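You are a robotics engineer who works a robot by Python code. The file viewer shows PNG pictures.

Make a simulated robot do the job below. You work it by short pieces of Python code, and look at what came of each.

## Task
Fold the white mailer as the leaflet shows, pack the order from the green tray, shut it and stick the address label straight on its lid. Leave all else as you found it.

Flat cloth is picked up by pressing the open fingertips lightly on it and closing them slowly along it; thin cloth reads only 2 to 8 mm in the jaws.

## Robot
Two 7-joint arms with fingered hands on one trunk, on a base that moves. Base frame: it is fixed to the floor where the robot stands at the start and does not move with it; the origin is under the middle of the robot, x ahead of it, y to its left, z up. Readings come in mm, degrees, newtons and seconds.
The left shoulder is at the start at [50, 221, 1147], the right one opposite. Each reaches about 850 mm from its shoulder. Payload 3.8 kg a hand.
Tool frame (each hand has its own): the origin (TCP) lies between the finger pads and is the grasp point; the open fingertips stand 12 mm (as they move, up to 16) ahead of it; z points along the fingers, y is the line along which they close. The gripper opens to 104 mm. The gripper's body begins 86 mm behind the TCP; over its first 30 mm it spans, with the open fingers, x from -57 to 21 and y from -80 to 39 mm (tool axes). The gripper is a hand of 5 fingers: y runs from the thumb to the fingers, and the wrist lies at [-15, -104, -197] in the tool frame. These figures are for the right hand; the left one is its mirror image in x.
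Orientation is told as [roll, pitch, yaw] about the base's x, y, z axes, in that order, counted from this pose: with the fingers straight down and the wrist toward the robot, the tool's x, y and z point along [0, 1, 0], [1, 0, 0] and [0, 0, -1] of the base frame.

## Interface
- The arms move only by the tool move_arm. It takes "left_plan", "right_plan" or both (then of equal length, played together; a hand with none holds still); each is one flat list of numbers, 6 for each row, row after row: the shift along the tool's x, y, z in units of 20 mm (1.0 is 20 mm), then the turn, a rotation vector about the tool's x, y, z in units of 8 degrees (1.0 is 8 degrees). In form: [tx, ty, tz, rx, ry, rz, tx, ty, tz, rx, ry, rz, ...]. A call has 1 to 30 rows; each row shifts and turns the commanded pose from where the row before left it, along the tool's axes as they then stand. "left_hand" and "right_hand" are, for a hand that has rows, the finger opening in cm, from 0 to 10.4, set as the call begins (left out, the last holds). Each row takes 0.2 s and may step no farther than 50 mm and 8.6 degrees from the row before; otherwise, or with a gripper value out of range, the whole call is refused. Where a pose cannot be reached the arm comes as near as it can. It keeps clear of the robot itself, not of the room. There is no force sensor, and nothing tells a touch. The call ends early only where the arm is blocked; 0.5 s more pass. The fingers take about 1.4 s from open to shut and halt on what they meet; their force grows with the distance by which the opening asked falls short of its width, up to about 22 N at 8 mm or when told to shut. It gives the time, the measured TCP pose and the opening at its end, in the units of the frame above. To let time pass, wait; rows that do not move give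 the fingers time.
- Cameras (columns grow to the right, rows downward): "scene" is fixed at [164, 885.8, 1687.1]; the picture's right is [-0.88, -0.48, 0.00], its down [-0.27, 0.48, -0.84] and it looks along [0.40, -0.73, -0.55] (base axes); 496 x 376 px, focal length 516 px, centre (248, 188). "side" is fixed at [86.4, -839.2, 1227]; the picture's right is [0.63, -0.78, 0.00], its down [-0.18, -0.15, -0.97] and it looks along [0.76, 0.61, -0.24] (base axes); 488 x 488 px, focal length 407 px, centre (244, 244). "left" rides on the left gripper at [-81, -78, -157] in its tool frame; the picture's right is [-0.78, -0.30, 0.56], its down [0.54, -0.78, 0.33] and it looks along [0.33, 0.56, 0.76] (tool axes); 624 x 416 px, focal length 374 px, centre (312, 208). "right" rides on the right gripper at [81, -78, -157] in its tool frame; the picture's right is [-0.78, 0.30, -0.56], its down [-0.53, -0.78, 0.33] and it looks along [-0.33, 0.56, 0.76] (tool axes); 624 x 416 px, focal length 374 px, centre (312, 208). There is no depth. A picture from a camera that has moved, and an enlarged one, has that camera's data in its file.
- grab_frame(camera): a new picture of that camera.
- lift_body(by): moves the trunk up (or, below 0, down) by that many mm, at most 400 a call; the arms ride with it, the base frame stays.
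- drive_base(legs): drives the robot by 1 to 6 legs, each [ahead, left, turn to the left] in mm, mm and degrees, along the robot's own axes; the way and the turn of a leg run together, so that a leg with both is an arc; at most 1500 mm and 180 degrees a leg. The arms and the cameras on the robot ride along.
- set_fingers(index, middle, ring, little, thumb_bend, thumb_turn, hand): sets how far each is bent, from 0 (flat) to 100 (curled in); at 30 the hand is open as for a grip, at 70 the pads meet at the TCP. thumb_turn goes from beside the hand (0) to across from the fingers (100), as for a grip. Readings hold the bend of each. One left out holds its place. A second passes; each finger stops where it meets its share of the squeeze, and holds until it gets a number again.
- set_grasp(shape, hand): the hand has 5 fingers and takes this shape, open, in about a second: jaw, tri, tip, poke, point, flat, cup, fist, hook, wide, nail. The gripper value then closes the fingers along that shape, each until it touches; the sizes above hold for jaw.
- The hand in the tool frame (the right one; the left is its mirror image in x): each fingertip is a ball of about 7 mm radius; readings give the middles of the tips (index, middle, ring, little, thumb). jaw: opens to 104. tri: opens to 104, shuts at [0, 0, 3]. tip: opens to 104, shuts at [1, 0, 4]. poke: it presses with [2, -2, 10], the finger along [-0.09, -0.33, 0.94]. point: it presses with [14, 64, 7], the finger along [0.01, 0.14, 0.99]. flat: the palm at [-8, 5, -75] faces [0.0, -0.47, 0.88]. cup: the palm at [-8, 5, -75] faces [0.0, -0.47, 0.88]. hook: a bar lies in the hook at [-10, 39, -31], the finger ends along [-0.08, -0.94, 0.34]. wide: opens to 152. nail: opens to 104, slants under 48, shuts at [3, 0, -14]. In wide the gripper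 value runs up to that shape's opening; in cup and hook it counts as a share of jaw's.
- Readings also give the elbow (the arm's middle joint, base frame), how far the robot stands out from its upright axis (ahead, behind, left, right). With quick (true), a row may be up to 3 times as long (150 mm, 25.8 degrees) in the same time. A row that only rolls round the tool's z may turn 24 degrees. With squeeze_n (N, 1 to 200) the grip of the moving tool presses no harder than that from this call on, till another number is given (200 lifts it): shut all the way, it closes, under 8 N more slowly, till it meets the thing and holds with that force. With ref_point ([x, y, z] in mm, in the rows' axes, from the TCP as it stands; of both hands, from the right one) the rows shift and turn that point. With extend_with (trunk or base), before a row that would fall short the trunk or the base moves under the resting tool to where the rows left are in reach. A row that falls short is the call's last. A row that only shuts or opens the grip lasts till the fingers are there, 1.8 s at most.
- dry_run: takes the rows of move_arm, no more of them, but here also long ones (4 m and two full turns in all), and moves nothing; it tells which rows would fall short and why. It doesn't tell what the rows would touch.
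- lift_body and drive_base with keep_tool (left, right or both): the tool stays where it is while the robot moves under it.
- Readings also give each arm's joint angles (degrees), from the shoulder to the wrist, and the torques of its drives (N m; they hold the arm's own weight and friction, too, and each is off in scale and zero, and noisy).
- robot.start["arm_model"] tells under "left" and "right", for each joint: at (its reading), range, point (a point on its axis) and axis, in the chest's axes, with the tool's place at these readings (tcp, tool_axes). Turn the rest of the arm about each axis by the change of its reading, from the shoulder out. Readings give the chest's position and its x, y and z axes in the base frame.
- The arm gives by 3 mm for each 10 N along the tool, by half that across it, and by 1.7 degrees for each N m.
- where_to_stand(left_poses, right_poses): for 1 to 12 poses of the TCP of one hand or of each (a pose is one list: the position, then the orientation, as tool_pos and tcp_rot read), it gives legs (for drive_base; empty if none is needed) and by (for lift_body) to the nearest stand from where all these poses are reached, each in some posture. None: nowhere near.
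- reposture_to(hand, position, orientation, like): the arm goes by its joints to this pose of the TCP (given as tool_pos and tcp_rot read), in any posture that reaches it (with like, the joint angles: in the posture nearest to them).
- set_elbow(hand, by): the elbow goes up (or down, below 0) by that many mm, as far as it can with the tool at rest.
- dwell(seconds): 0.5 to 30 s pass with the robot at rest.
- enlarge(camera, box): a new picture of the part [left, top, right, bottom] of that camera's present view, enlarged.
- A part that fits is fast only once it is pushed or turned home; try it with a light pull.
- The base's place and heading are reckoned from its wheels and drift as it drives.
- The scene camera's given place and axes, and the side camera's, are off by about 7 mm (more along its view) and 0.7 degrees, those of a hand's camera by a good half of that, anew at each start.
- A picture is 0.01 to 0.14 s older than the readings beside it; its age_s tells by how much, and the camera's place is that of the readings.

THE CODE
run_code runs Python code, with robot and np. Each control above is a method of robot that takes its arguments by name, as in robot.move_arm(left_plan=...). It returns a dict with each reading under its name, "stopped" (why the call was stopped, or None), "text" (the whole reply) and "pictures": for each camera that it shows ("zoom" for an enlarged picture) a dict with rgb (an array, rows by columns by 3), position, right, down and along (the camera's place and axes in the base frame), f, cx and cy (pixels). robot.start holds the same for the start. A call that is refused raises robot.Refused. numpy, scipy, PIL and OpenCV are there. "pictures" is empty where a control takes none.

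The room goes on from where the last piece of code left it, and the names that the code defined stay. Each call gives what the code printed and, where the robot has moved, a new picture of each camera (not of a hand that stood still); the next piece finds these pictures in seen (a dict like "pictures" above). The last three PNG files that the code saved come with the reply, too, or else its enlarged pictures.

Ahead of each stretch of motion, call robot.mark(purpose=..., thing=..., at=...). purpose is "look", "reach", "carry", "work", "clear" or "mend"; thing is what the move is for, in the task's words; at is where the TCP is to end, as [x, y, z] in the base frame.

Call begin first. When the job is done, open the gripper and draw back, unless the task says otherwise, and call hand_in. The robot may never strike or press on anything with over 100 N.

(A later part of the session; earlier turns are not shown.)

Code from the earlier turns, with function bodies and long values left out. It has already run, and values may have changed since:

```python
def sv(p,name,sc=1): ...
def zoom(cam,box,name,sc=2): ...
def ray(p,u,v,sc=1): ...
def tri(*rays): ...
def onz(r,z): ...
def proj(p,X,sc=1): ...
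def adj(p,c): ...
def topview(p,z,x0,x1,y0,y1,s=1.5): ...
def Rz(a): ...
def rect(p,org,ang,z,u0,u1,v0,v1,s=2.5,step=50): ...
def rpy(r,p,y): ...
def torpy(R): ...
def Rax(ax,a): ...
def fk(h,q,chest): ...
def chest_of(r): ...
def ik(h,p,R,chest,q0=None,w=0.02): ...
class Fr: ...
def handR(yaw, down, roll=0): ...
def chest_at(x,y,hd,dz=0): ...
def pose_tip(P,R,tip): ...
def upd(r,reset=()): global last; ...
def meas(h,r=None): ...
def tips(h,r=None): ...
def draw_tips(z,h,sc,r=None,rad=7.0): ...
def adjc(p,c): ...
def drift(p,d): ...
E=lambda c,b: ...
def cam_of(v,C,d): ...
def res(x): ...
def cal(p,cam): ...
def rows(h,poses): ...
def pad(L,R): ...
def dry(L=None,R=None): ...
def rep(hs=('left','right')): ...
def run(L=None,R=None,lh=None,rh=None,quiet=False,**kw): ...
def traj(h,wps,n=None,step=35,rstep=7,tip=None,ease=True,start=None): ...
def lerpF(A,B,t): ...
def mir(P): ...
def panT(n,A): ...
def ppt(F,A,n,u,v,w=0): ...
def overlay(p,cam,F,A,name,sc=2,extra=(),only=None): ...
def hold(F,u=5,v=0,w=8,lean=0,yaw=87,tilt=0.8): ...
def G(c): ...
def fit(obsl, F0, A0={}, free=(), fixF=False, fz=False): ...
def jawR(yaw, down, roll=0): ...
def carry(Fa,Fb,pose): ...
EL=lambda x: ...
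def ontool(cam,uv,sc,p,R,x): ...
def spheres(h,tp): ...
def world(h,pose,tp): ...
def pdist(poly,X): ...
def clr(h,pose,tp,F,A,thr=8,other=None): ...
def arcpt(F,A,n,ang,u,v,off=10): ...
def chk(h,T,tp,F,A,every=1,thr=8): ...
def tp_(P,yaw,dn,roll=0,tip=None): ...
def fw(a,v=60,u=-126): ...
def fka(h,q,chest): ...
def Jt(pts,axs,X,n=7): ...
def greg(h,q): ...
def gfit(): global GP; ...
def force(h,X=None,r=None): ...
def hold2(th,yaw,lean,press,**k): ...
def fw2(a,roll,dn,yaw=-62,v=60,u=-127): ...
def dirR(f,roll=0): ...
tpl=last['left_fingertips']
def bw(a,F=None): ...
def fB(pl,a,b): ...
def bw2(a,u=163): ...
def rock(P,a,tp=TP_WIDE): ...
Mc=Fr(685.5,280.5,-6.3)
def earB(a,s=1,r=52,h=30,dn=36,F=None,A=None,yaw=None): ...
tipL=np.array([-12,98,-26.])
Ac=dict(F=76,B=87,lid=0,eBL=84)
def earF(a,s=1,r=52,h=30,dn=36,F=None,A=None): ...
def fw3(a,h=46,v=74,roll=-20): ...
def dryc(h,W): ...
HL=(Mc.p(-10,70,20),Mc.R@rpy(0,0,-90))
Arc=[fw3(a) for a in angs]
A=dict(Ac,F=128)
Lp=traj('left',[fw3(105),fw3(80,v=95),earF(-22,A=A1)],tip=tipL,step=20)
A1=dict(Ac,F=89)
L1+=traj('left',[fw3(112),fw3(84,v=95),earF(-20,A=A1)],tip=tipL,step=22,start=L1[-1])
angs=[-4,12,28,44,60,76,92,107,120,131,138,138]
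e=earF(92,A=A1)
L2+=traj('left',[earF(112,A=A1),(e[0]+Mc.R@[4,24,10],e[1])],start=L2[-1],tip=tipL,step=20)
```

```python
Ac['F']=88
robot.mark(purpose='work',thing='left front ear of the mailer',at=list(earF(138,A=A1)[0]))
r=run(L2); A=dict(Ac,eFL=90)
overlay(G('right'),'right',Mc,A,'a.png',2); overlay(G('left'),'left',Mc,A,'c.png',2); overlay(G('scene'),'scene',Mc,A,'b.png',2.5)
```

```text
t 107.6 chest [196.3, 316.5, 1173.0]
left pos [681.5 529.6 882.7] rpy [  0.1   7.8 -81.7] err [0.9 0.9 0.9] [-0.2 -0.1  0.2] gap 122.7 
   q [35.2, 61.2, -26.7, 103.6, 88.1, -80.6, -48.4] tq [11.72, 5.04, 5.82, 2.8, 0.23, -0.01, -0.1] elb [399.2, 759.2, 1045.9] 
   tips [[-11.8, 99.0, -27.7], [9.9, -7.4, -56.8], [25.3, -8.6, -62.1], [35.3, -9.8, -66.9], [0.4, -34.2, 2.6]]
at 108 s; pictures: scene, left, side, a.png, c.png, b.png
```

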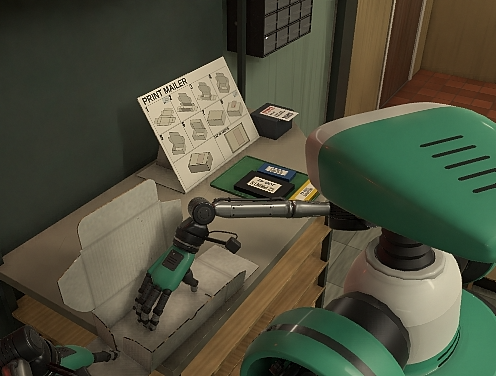

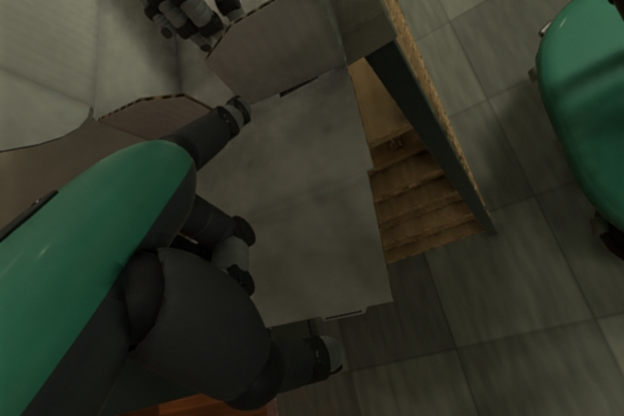

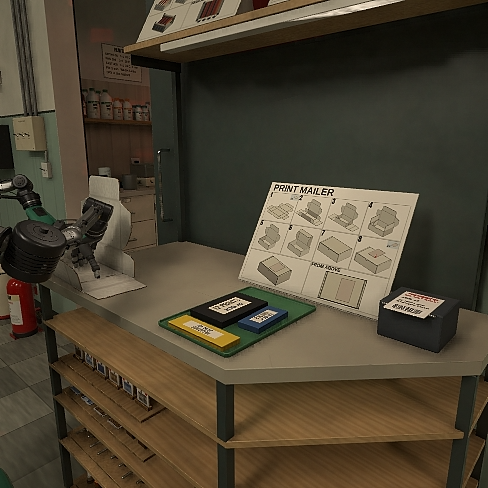

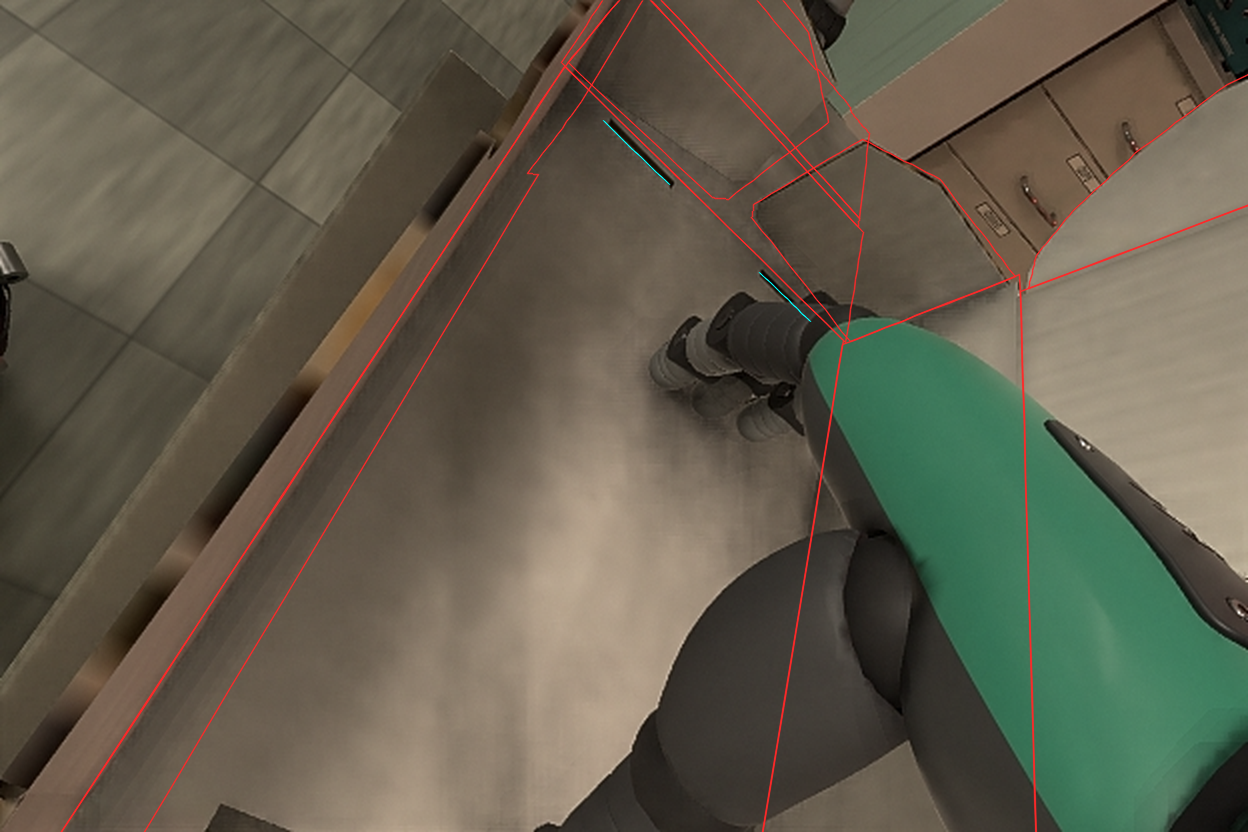

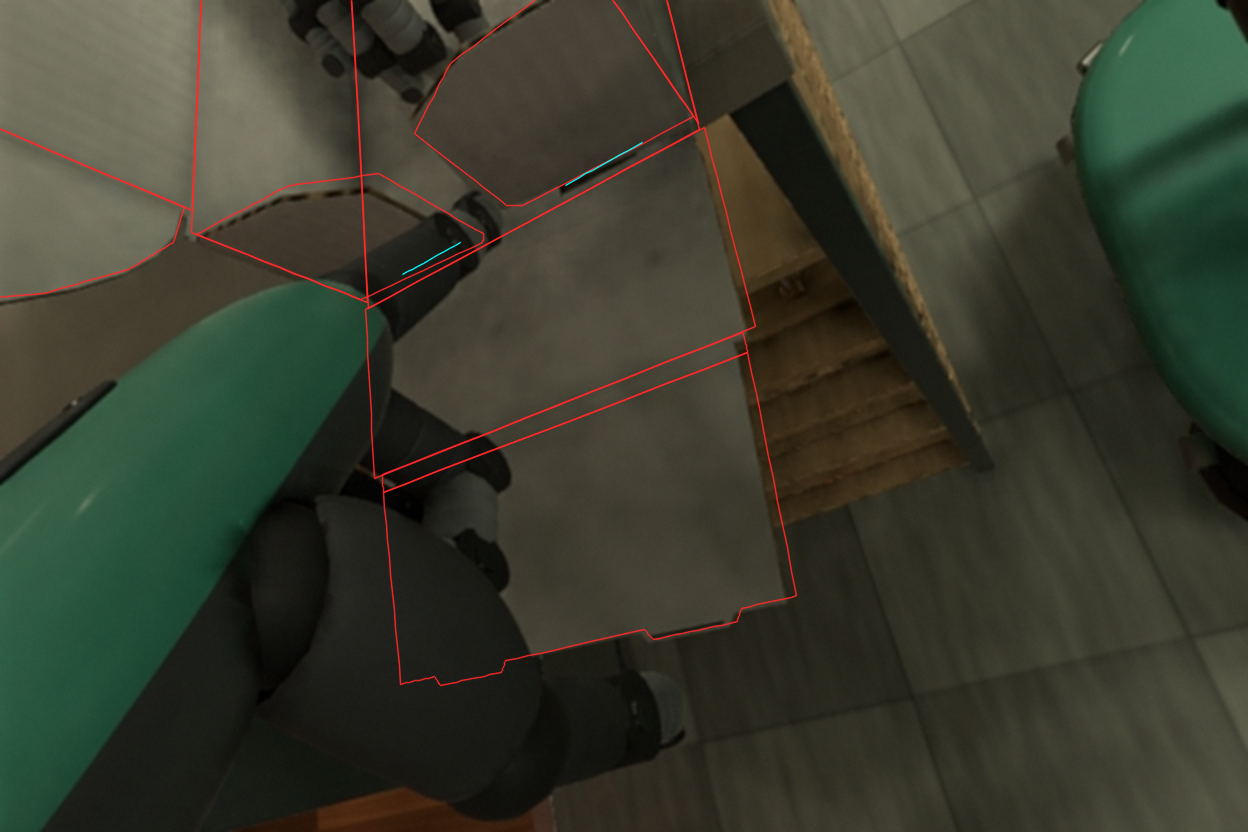

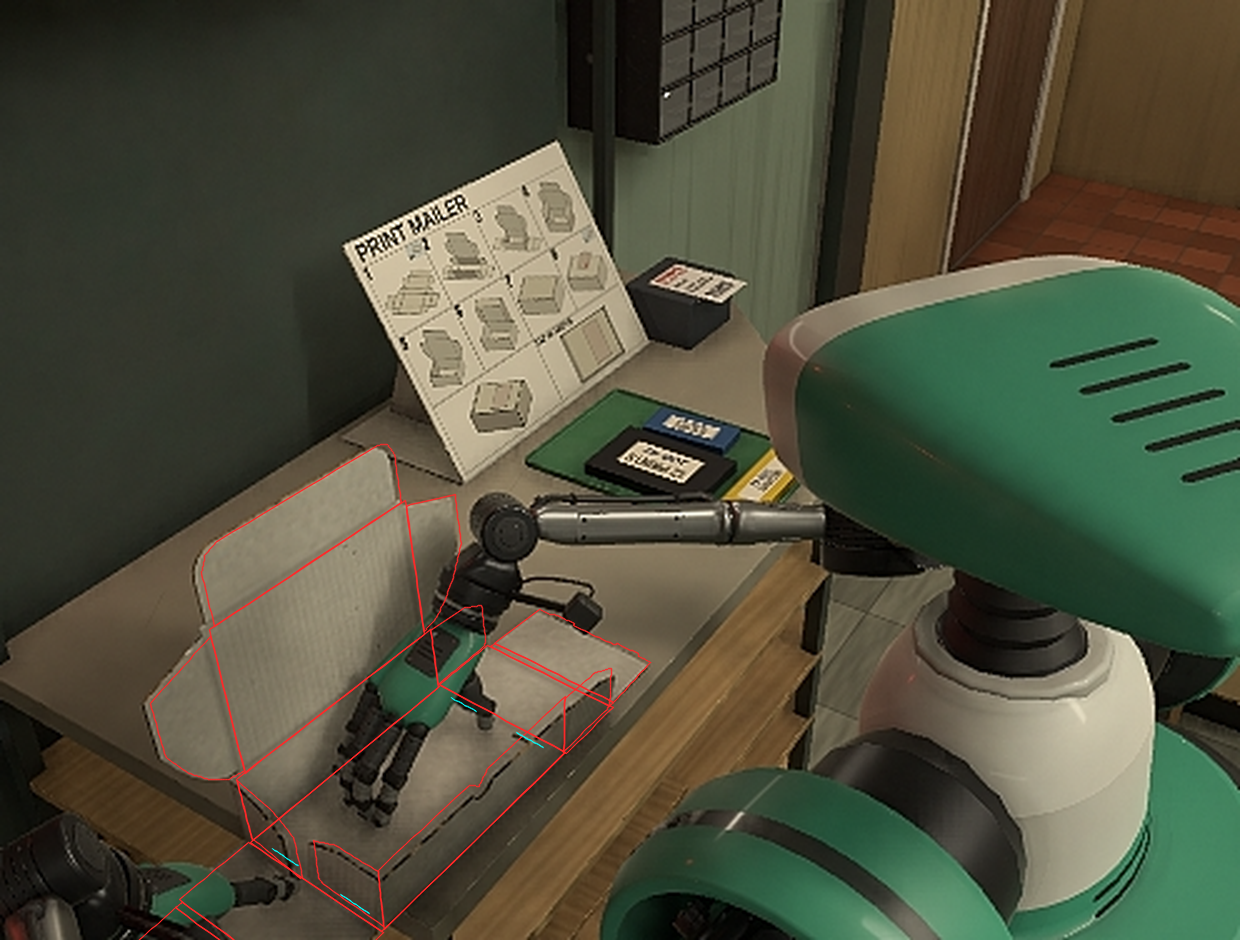

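```python
Ac.update(F=81,eFL=90,B=87); Mc=Fr(686.5,280.5,-6.3)
def sideA(S,g,s=1,A=None):
    n='L' if s>0 else 'R'; return dict(A or Ac,**{'S'+n:S,'st'+n:g/2,'I'+n:g/2})
def sideP(S,g,dn,s=1,vv=230,u=-12,yaw=-82,F=None):
    F=F or Mc
    return pose_tip(ppt(F,sideA(S,g,s),'IL' if s>0 else 'IR',u,s*vv,-10),handR(F.ang+s*yaw,dn,0),tipL*[s,1,1])
SQ=[(-6,0,-6),(0,4,-6),(8,12,-5),(18,20,-2),(30,24,2),(43,26,6),(56,27,10),(69,28,14),(81,29,18),(90,34,23),(91,52,29),(91,72,35),(91,90,41),(90,105,46)]
oth=world('right',meas('right'),last['right_fingertips']); q=last['left_joint angles']; ch=chest_of(last)
for S,g,dn in SQ:
    P=sideP(S,g,dn); q,e,pts=ik('left',*P,ch,q); A=sideA(max(S,0),g)
    print(S,g,round(e),q.round(0),clr('left',P,tpl,Mc,A,5,oth),[c for c in clr('right',meas('right'),last['right_fingertips'],Mc,A,8) if c[:2]=='IL'])
s0=sideP(*SQ[0])
Lp=traj('left',[tp_(Mc.p(-8,235,50),-82,22,0),tp_(Mc.p(-14,288,14),-86,4,0),tp_(Mc.p(-16,276,-22),-88,-6,0),s0],tip=tipL,step=28)
chk('left',Lp,tpl,Mc,Ac)
Arc=traj('left',[sideP(*x) for x in SQ[1:]],start=s0,tip=tipL,step=19)
print(len(Lp),len(Arc)); dryc('left',(Lp+Arc)[::2]+[Arc[-1]])
```

```text
-6 0 0 [  34.   38.  -12.   43.  110.  -95. -109.] [] []
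0 4 0 [  32.   40.  -11.   47.  111.  -95. -107.] ['IL:index -1', 'IL:index_tip 2'] []
8 12 0 [  30.   42.  -10.   54.  112.  -94. -102.] ['IL:index 3', 'IL:index_tip 3'] []
18 20 0 [ 27.  45.  -8.  64. 112. -91. -95.] ['IL:index_tip 3'] []
30 24 0 [ 26.  48.  -8.  73. 111. -89. -88.] ['IL:index_tip 2'] []
43 26 0 [ 26.  51.  -8.  81. 109. -87. -80.] ['IL:index_tip 2'] []
56 27 0 [ 27.  52.  -9.  87. 106. -86. -73.] ['IL:index_tip 2'] []
69 28 0 [ 30.  53. -12.  92. 103. -85. -66.] ['IL:index_tip 2'] []
81 29 0 [ 34.  52. -15.  96.  99. -85. -60.] ['IL:index_tip 1'] []
90 34 0 [ 38.  51. -20.  99.  94. -87. -54.] ['IL:index_tip 1'] []
91 52 0 [ 43.  49. -24. 101.  88. -89. -49.] ['IL:index_tip 0'] []
91 72 0 [ 47.  47. -28. 102.  83. -93. -45.] ['IL:index_tip -0'] []
91 90 0 [ 51.  45. -33. 102.  79. -96. -41.] ['IL:index_tip -1'] []
90 105 0 [ 54.  44. -36. 101.  76. -99. -39.] ['IL:index_tip -1'] ['IL:middle 4', 'IL:ring 5', 'IL:little 5']
10 ['IL:index 8']
11 16
every row is in reach
at 108 s; pictures: scene, side
```

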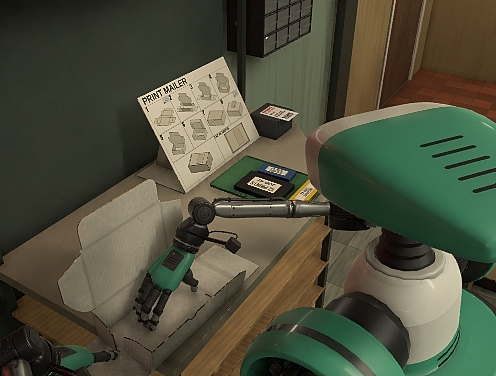

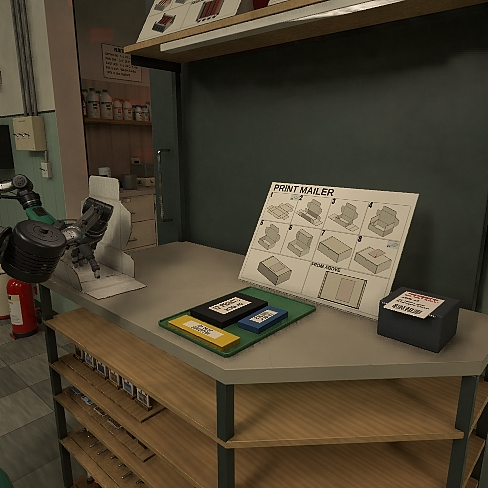

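```python
Arc1=traj('left',[sideP(*x) for x in SQ[1:10]],start=s0,tip=tipL,step=19)
robot.mark(purpose='work',thing='left side wall of the mailer',at=list(Arc1[-1][0]))
r=run(Lp+Arc1); print('left pushes',force('left',tipL),Mc.inv(tips('left'))[0])
A=sideA(90,34)
overlay(G('right'),'right',Mc,A,'a.png',2); overlay(G('left'),'left',Mc,A,'c.png',2); overlay(G('scene'),'scene',Mc,A,'b.png',2.5)
```

```text
t 112.9 chest [195.7, 315.3, 1173.1]
left pos [695.7 480.  932.4] rpy [  0.  -5. -88.] err [0.8 1.4 0.9] [0.  0.  0.3] gap 118.9 
   q [40.8, 55.2, -25.1, 99.2, 97.7, -82.4, -53.9] tq [11.62, 3.44, 5.88, 3.18, 0.78, 0.2, -0.13] elb [423.4, 742.2, 1038.4] 
   tips [[-10.7, 96.1, -22.8], [9.9, -7.4, -56.8], [25.3, -8.6, -62.1], [35.3, -9.8, -66.9], [0.4, -34.2, 2.6]]
left pushes [-0.3 -1.7 -0. ] [ -9.8 105.  110.5]
at 113 s; pictures: scene, left, side, a.png, c.png, b.png
```

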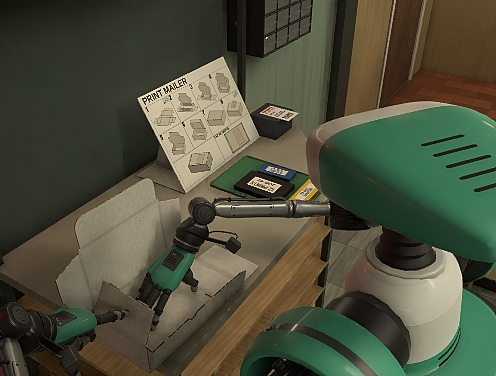

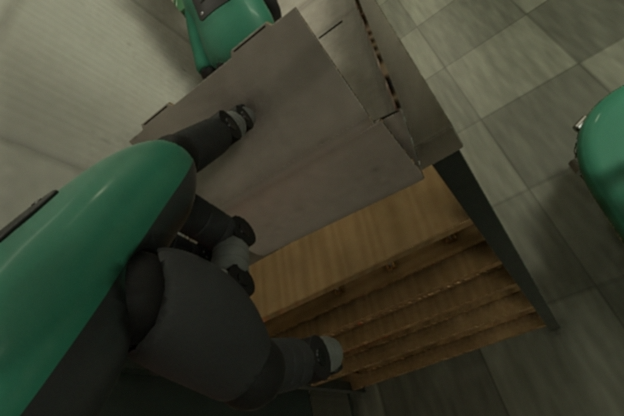

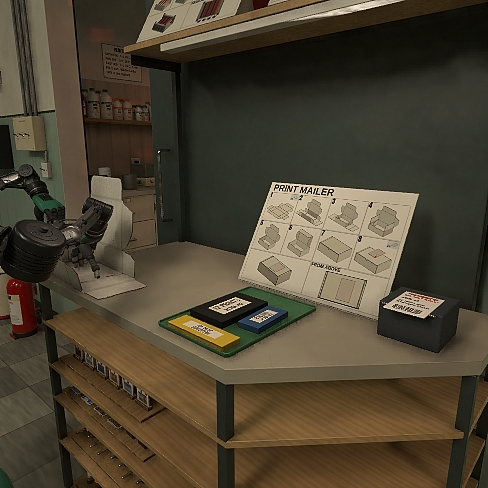

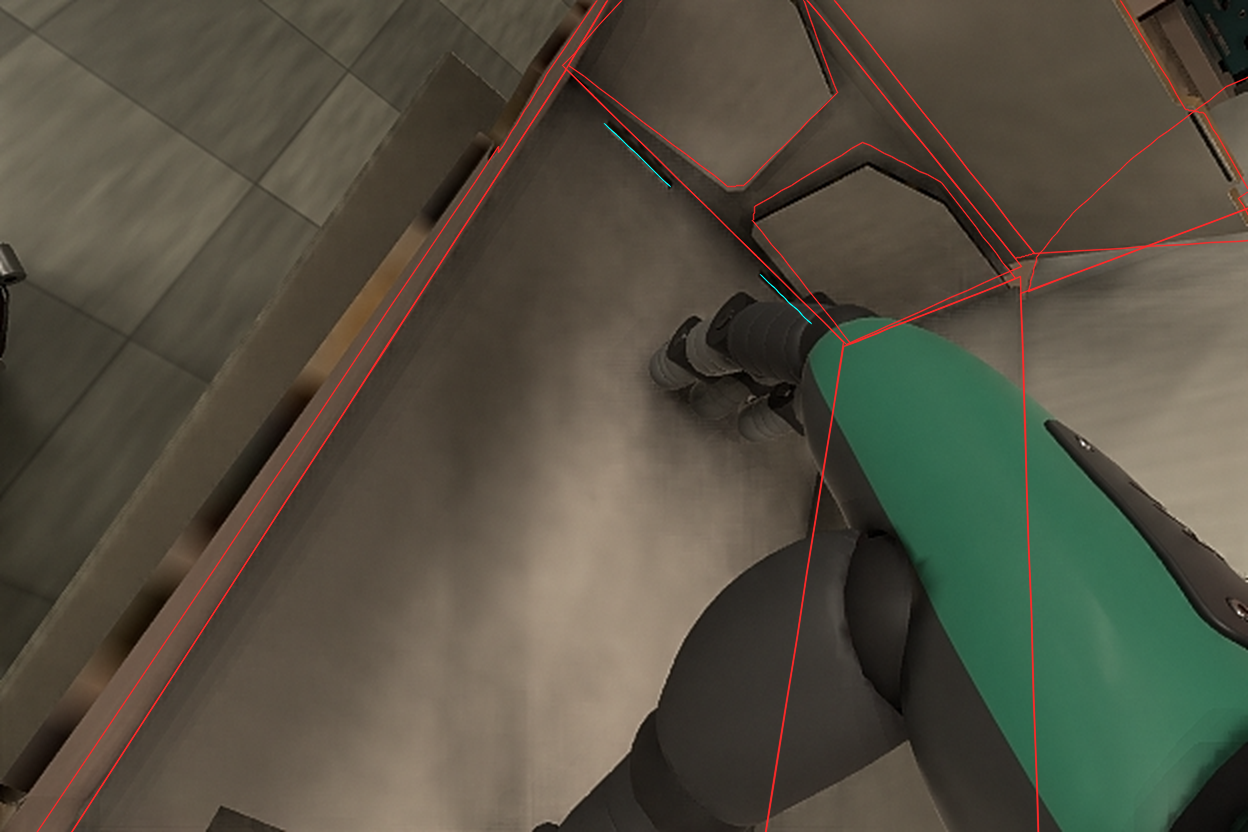

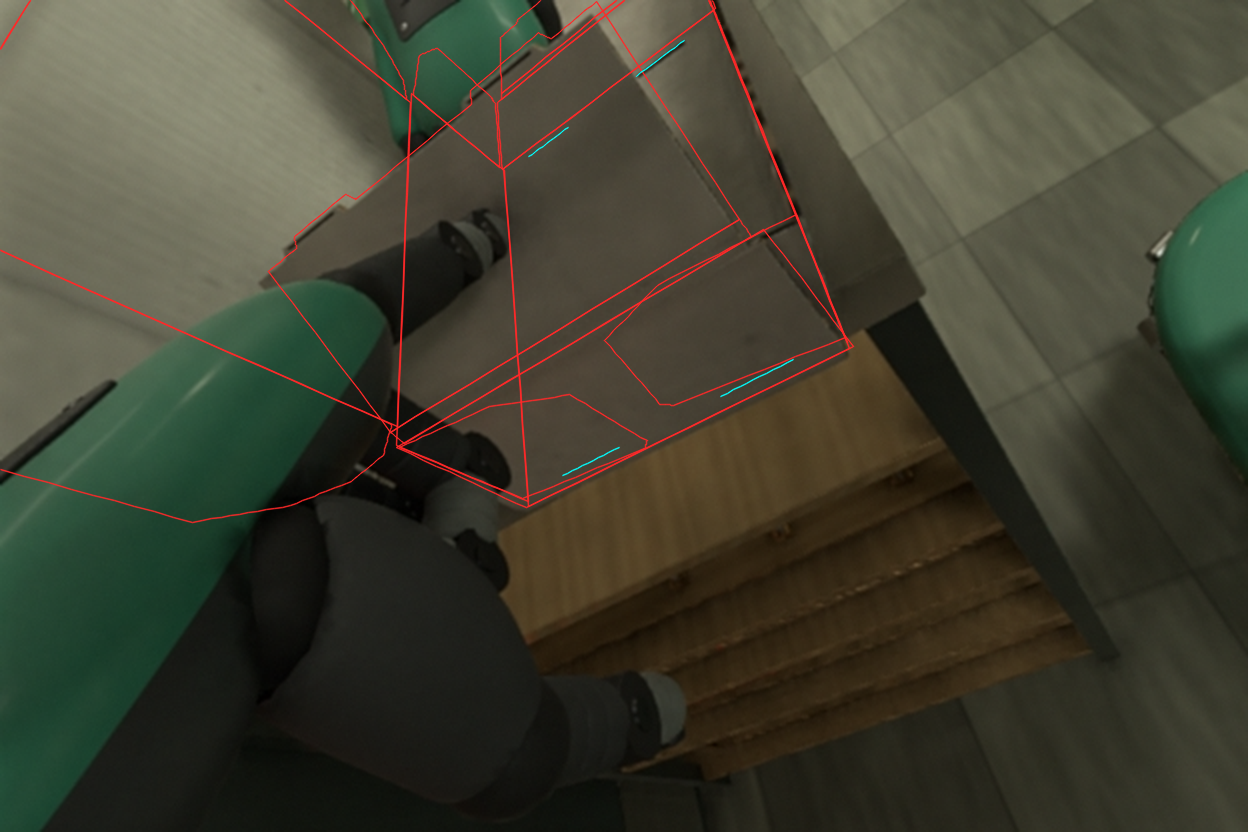

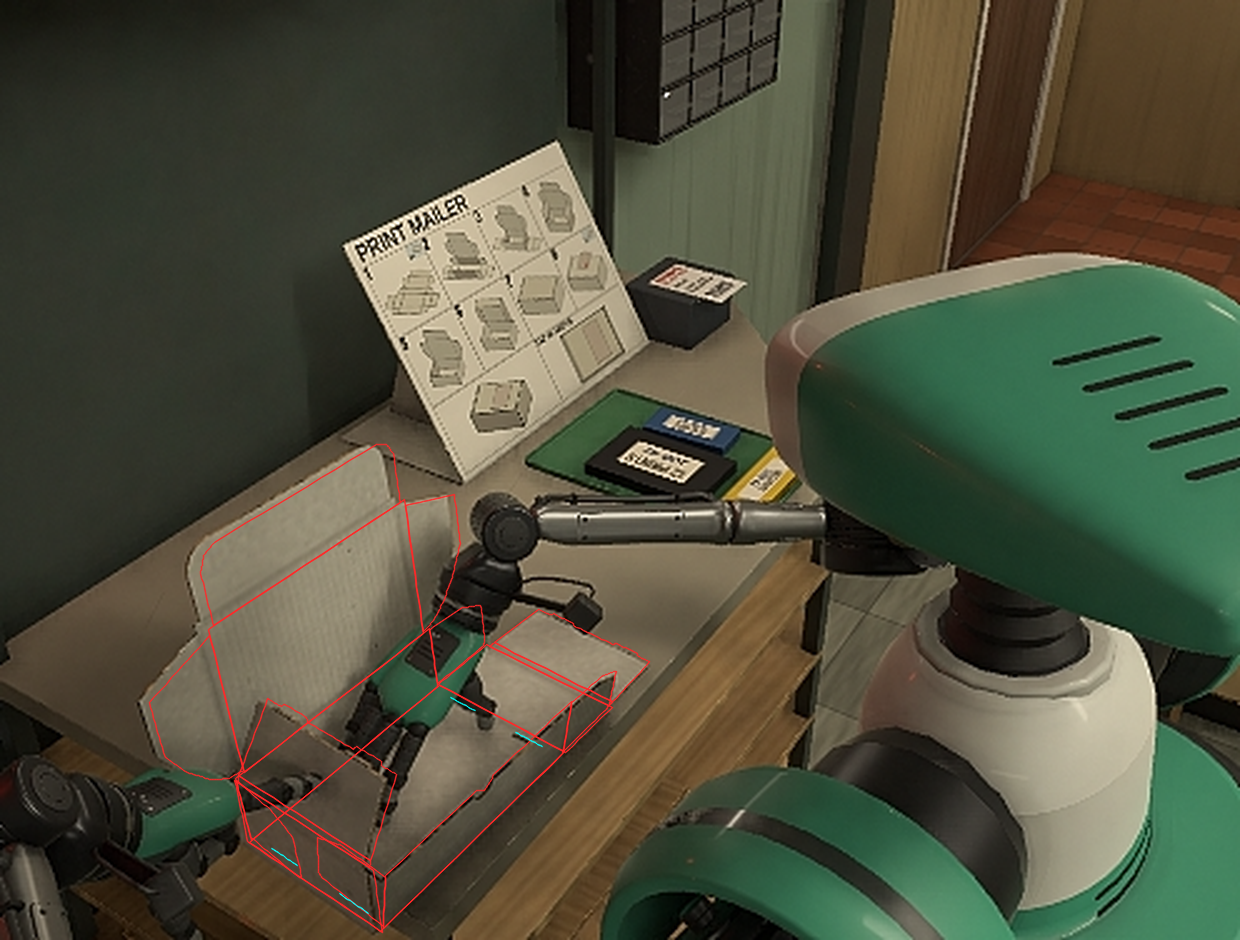

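```python
import inspect
pS=G('scene'); pL=G('left'); pR=G('right')
sv(pS,'a.png',2); sv(pL,'b.png',1.5); sv(pR,'c.png',1.5)
```

```text
at 113 s; pictures: a.png, b.png, c.png
```

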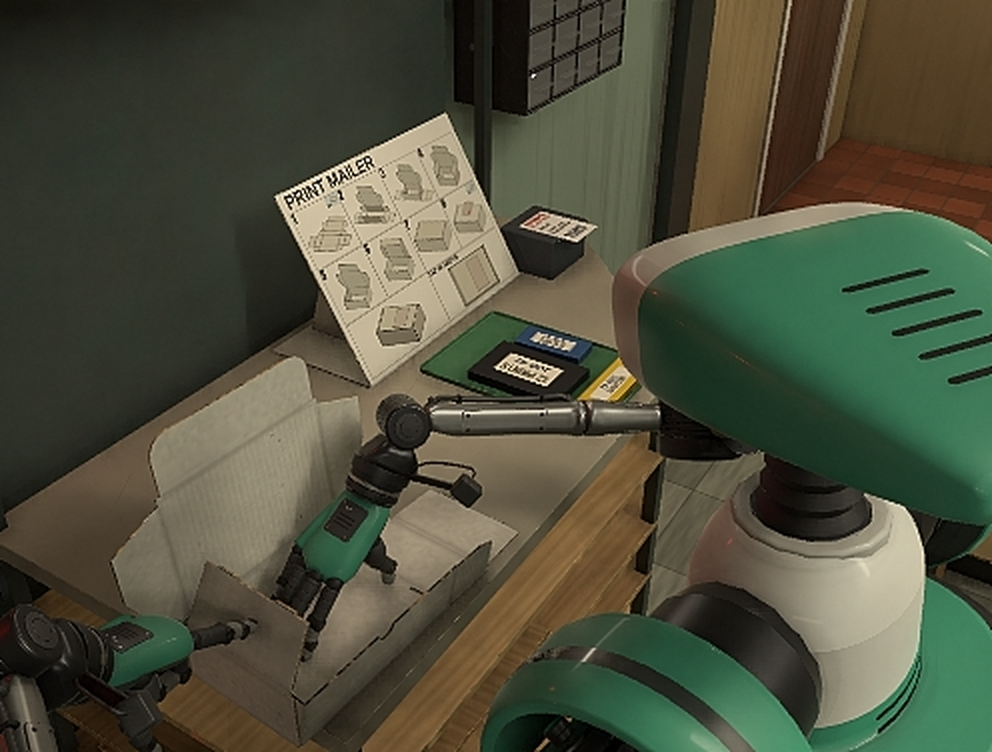

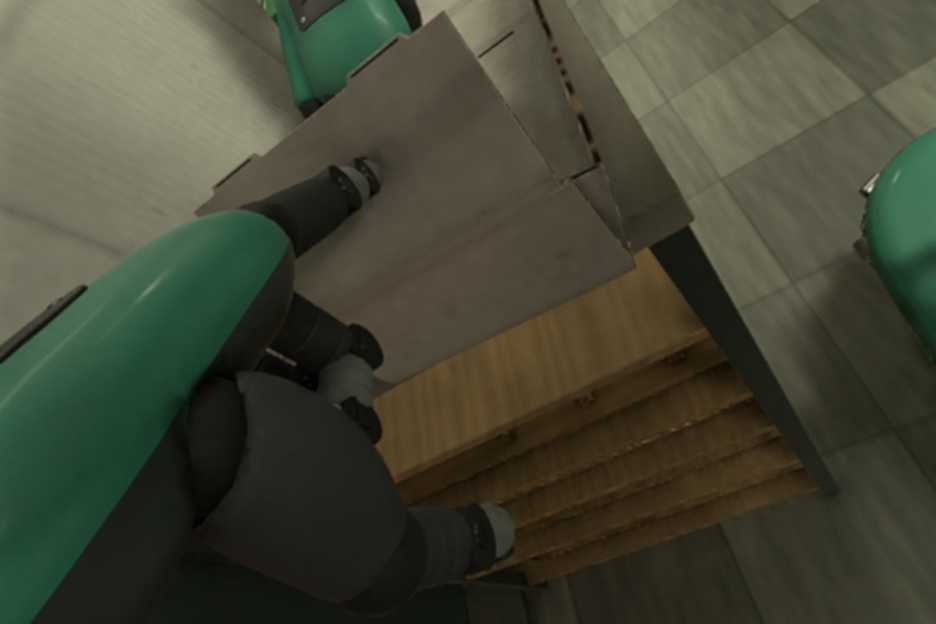

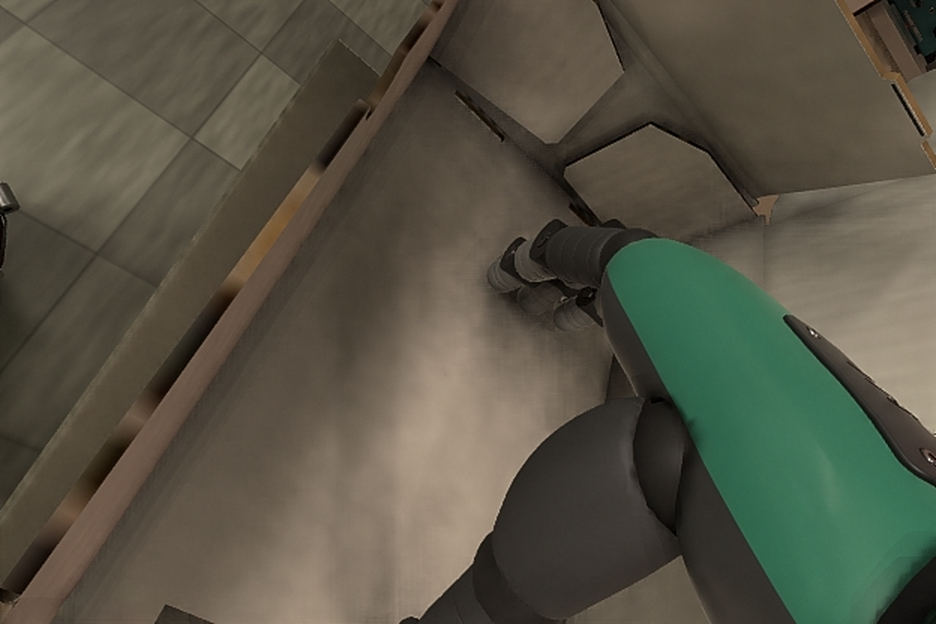

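```python
A=sideA(90,34)
overlay(pR,'right',Mc,A,'a.png',1.6); overlay(pL,'left',Mc,A,'b.png',1.6)
```

```text
at 113 s; pictures: a.png, b.png
```

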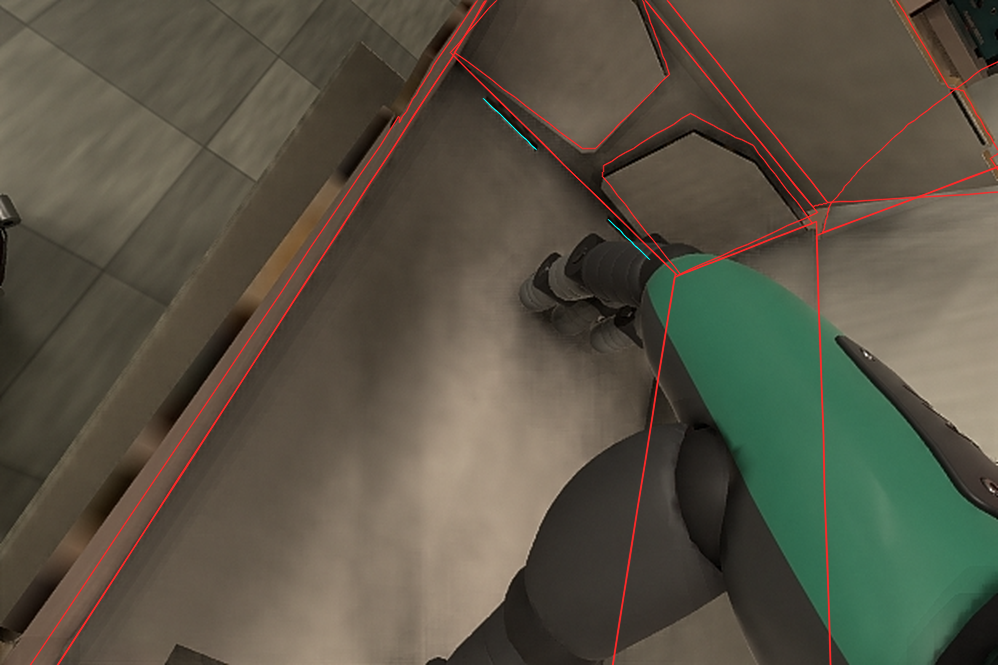

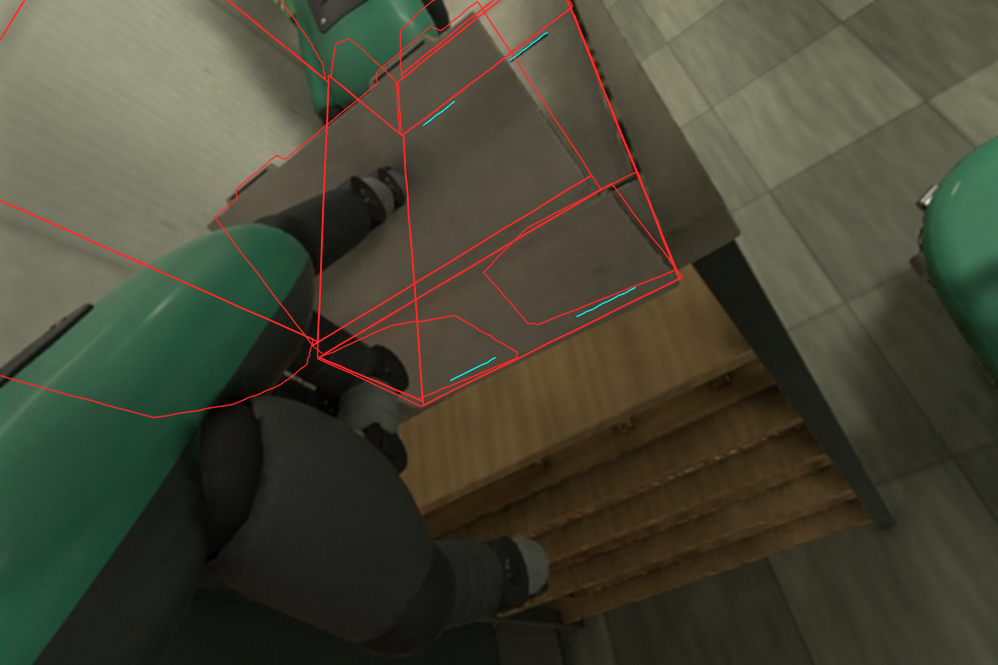

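```python
W=[sideP(*x) for x in SQ[10:]]
oth=world('right',meas('right'),last['right_fingertips'])
for x,w in zip(SQ[10:],W):
    A=sideA(x[0],x[1])
    print(x, Mc.inv(w[0]+w[1]@tipL).round(0), clr('left',w,tpl,Mc,A,8,oth), '| holder', clr('right',meas('right'),last['right_fingertips'],Mc,A,12))
for g in (120,135,150,165,180):
    print(g, clr('right',meas('right'),last['right_fingertips'],Mc,sideA(90,g),12))
dryc('left',W)
print(Mc.inv(tips('right')))
print(force('left',tipL),force('right'))
```

```text
(91, 52, 29) [-12.  88. 107.] ['IL:index_tip 0'] | holder ['base:index 11', 'base:index_tip 2', 'base:middle 11', 'base:middle_tip 2', 'base:ring_tip 6', 'base:thumb 10', 'base:thumb_tip -0', 'SR:thumb_tip 10', 'TABLE:thumb_tip 3']
(91, 72, 35) [-12.  78.  96.] ['IL:index_tip -0'] | holder ['base:index 11', 'base:index_tip 2', 'base:middle 11', 'base:middle_tip 2', 'base:ring_tip 6', 'base:thumb 10', 'base:thumb_tip -0', 'SR:thumb_tip 10', 'TABLE:thumb_tip 3']
(91, 90, 41) [-12.  73.  84.] ['IL:index 7', 'IL:index_tip -1'] | holder ['base:index 11', 'base:index_tip 2', 'base:middle 11', 'base:middle_tip 2', 'base:ring_tip 6', 'base:thumb 10', 'base:thumb_tip -0', 'IL:little 10', 'SR:thumb_tip 10', 'TABLE:thumb_tip 3']
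(90, 105, 46) [-12.  73.  75.] ['IL:index 6', 'IL:index_tip -1'] | holder ['base:index 11', 'base:index_tip 2', 'base:middle 11', 'base:middle_tip 2', 'base:ring_tip 6', 'base:thumb 10', 'base:thumb_tip -0', 'IL:index 11', 'IL:middle 4', 'IL:ring 5', 'IL:little 4', 'SR:thumb_tip 10', 'TABLE:thumb_tip 3']
120 ['base:index 11', 'base:index_tip 2', 'base:middle 11', 'base:middle_tip 2', 'base:ring_tip 6', 'base:thumb 10', 'base:thumb_tip -0', 'IL:index 10', 'IL:middle 3', 'IL:ring 4', 'IL:little 6', 'IL:little_tip 7', 'SR:thumb_tip 10', 'TABLE:thumb_tip 3']
135 ['base:index 11', 'base:index_tip 2', 'base:middle 11', 'base:middle_tip 2', 'base:ring_tip 6', 'base:thumb 10', 'base:thumb_tip -0', 'IL:middle 11', 'IL:ring 12', 'SR:thumb_tip 10', 'TABLE:thumb_tip 3']
150 ['base:index 11', 'base:index_tip 2', 'base:middle 11', 'base:middle_tip 2', 'base:ring_tip 6', 'base:thumb 10', 'base:thumb_tip -0', 'SR:thumb_tip 10', 'TABLE:thumb_tip 3']
165 ['base:index 11', 'base:index_tip 2', 'base:middle 11', 'base:middle_tip 2', 'base:ring_tip 6', 'base:thumb 10', 'base:thumb_tip -0', 'SR:thumb_tip 10', 'TABLE:thumb_tip 3']
180 ['base:index 11', 'base:index_tip 2', 'base:middle 11', 'base:middle_tip 2', 'base:ring_tip 6', 'base:thumb 10', 'base:thumb_tip -0', 'SR:thumb_tip 10', 'TABLE:thumb_tip 3']
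every row is in reach
[[ -2.6  36.8   8.6]
 [ 13.8  37.4   8.7]
 [ 29.3  38.3  13. ]
 [ 43.9  35.6  34.2]
 [  1.4 -99.3   7.1]]
[-0.3 -1.7 -0. ] [ -2.5   1.1 -16.7]
at 113 s; pictures: scene, side
```

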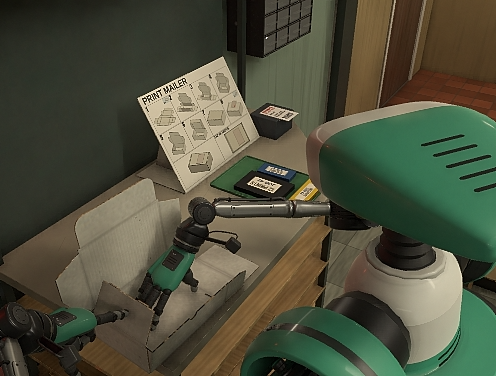

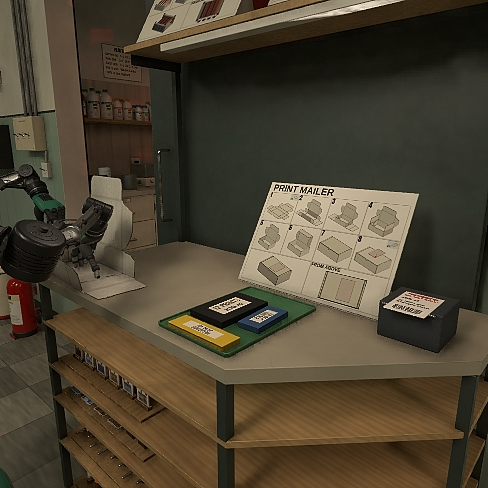

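```python
robot.mark(purpose='work',thing='left inner flap of the white mailer',at=[float(a) for a in W[2][0]])
T=traj('left',W[:3],step=9,rstep=4,tip=tipL)
print(len(T))
run(L=T)
print(force('left',tipL),force('right'),Mc.inv(tips('left')[0]),last['left_bend'])
pL=G('left');pR=G('right')
A=sideA(90,90)
overlay(pR,'right',Mc,A,'a.png',1.6); overlay(pL,'left',Mc,A,'b.png',1.6)
z=zoom('scene',[40,230,240,376],'c.png',2)
```

```text
6
t 114.6 chest [195.6, 315.0, 1173.1]
left pos [691.7 455.7 936.3] rpy [  0.1  12.5 -88.1] err [ 0.1 -0.2  2.3] [-0.5 -0.1  0.2] gap 126.4 
   q [53.7, 48.7, -37.3, 101.7, 82.4, -92.8, -40.8] tq [12.19, 1.9, 5.52, 2.42, -0.15, -0.37, -0.25] elb [462.6, 709.7, 1045.9] 
   tips [[-17.8, 100.9, -31.3], [9.9, -7.4, -56.8], [25.3, -8.6, -62.1], [35.3, -9.8, -66.9], [0.4, -34.2, 2.6]]
[-0.3  1.1 -1.9] [ -2.3   1.3 -16.9] [-16.7  68.   92. ] [0.0, 100.0, 100.0, 100.0, 58.0, 99.0]
at 115 s; pictures: scene, left, side, a.png, b.png, c.png
```

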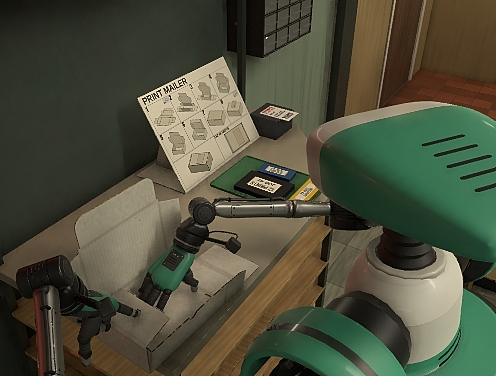

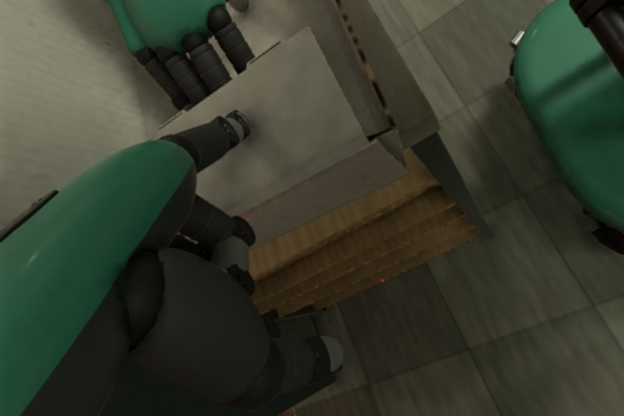

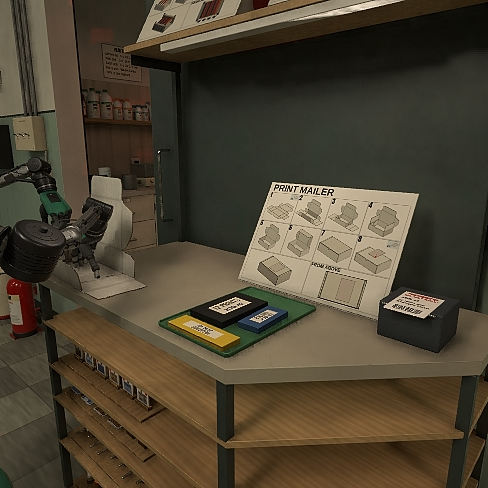

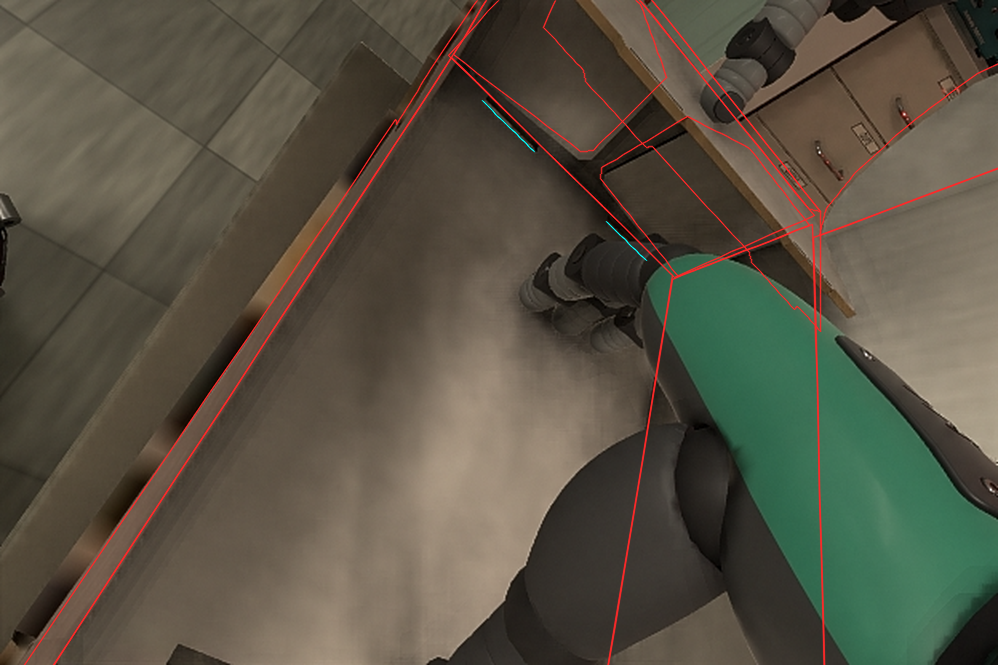

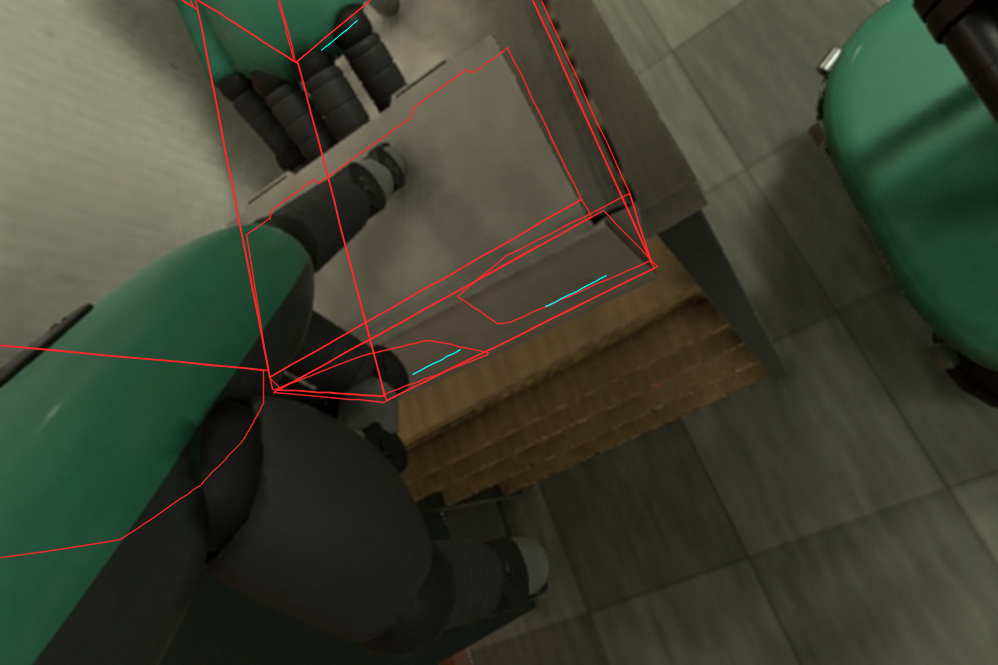

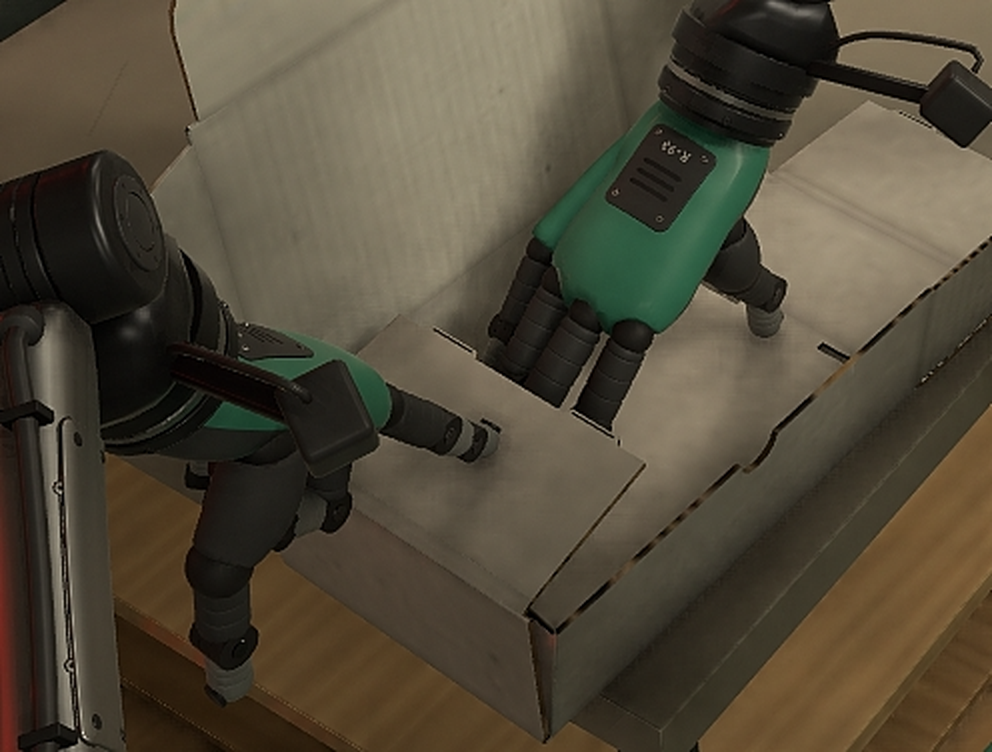

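```python
z2=zoom('scene',[125,325,185,376],'a.png',2)
z3=zoom('left',[300,80,460,220],'b.png',1.5)
obs=[(z,'scene',2,'IL',(-69,259.5),(645,463)),(z,'scene',2,'IL',(68,259.5),(400,316)),(z,'scene',2,'IL',(-72,193),(530,607)),
(pR,'right',1.6,'IL',(68,259.5),(851,311)),(pL,'left',1.6,'IL',(-69,259.5),(494,35)),(pL,'left',1.6,'IL',(-72,193),(590,215)),(z,'scene',2,'F',(-144,113.5),(556,630))]
F1,A1=fit(obs,Mc,sideA(90,80),free=('SL','stL','IL','F'),fixF=True)
```

```text
F [686.5 280.5 853. ] -6.3 {'F': 82.7, 'B': 87.0, 'lid': 0.0, 'eBL': 84.0, 'eFL': 90.0, 'SL': 85.7, 'stL': 83.3, 'IL': -2.2} res [ 2.  2. -2.  2.  7. -2.  4. -2.  3.  5. -1. -2.  6. -9.]
at 115 s; pictures: a.png, b.png
```

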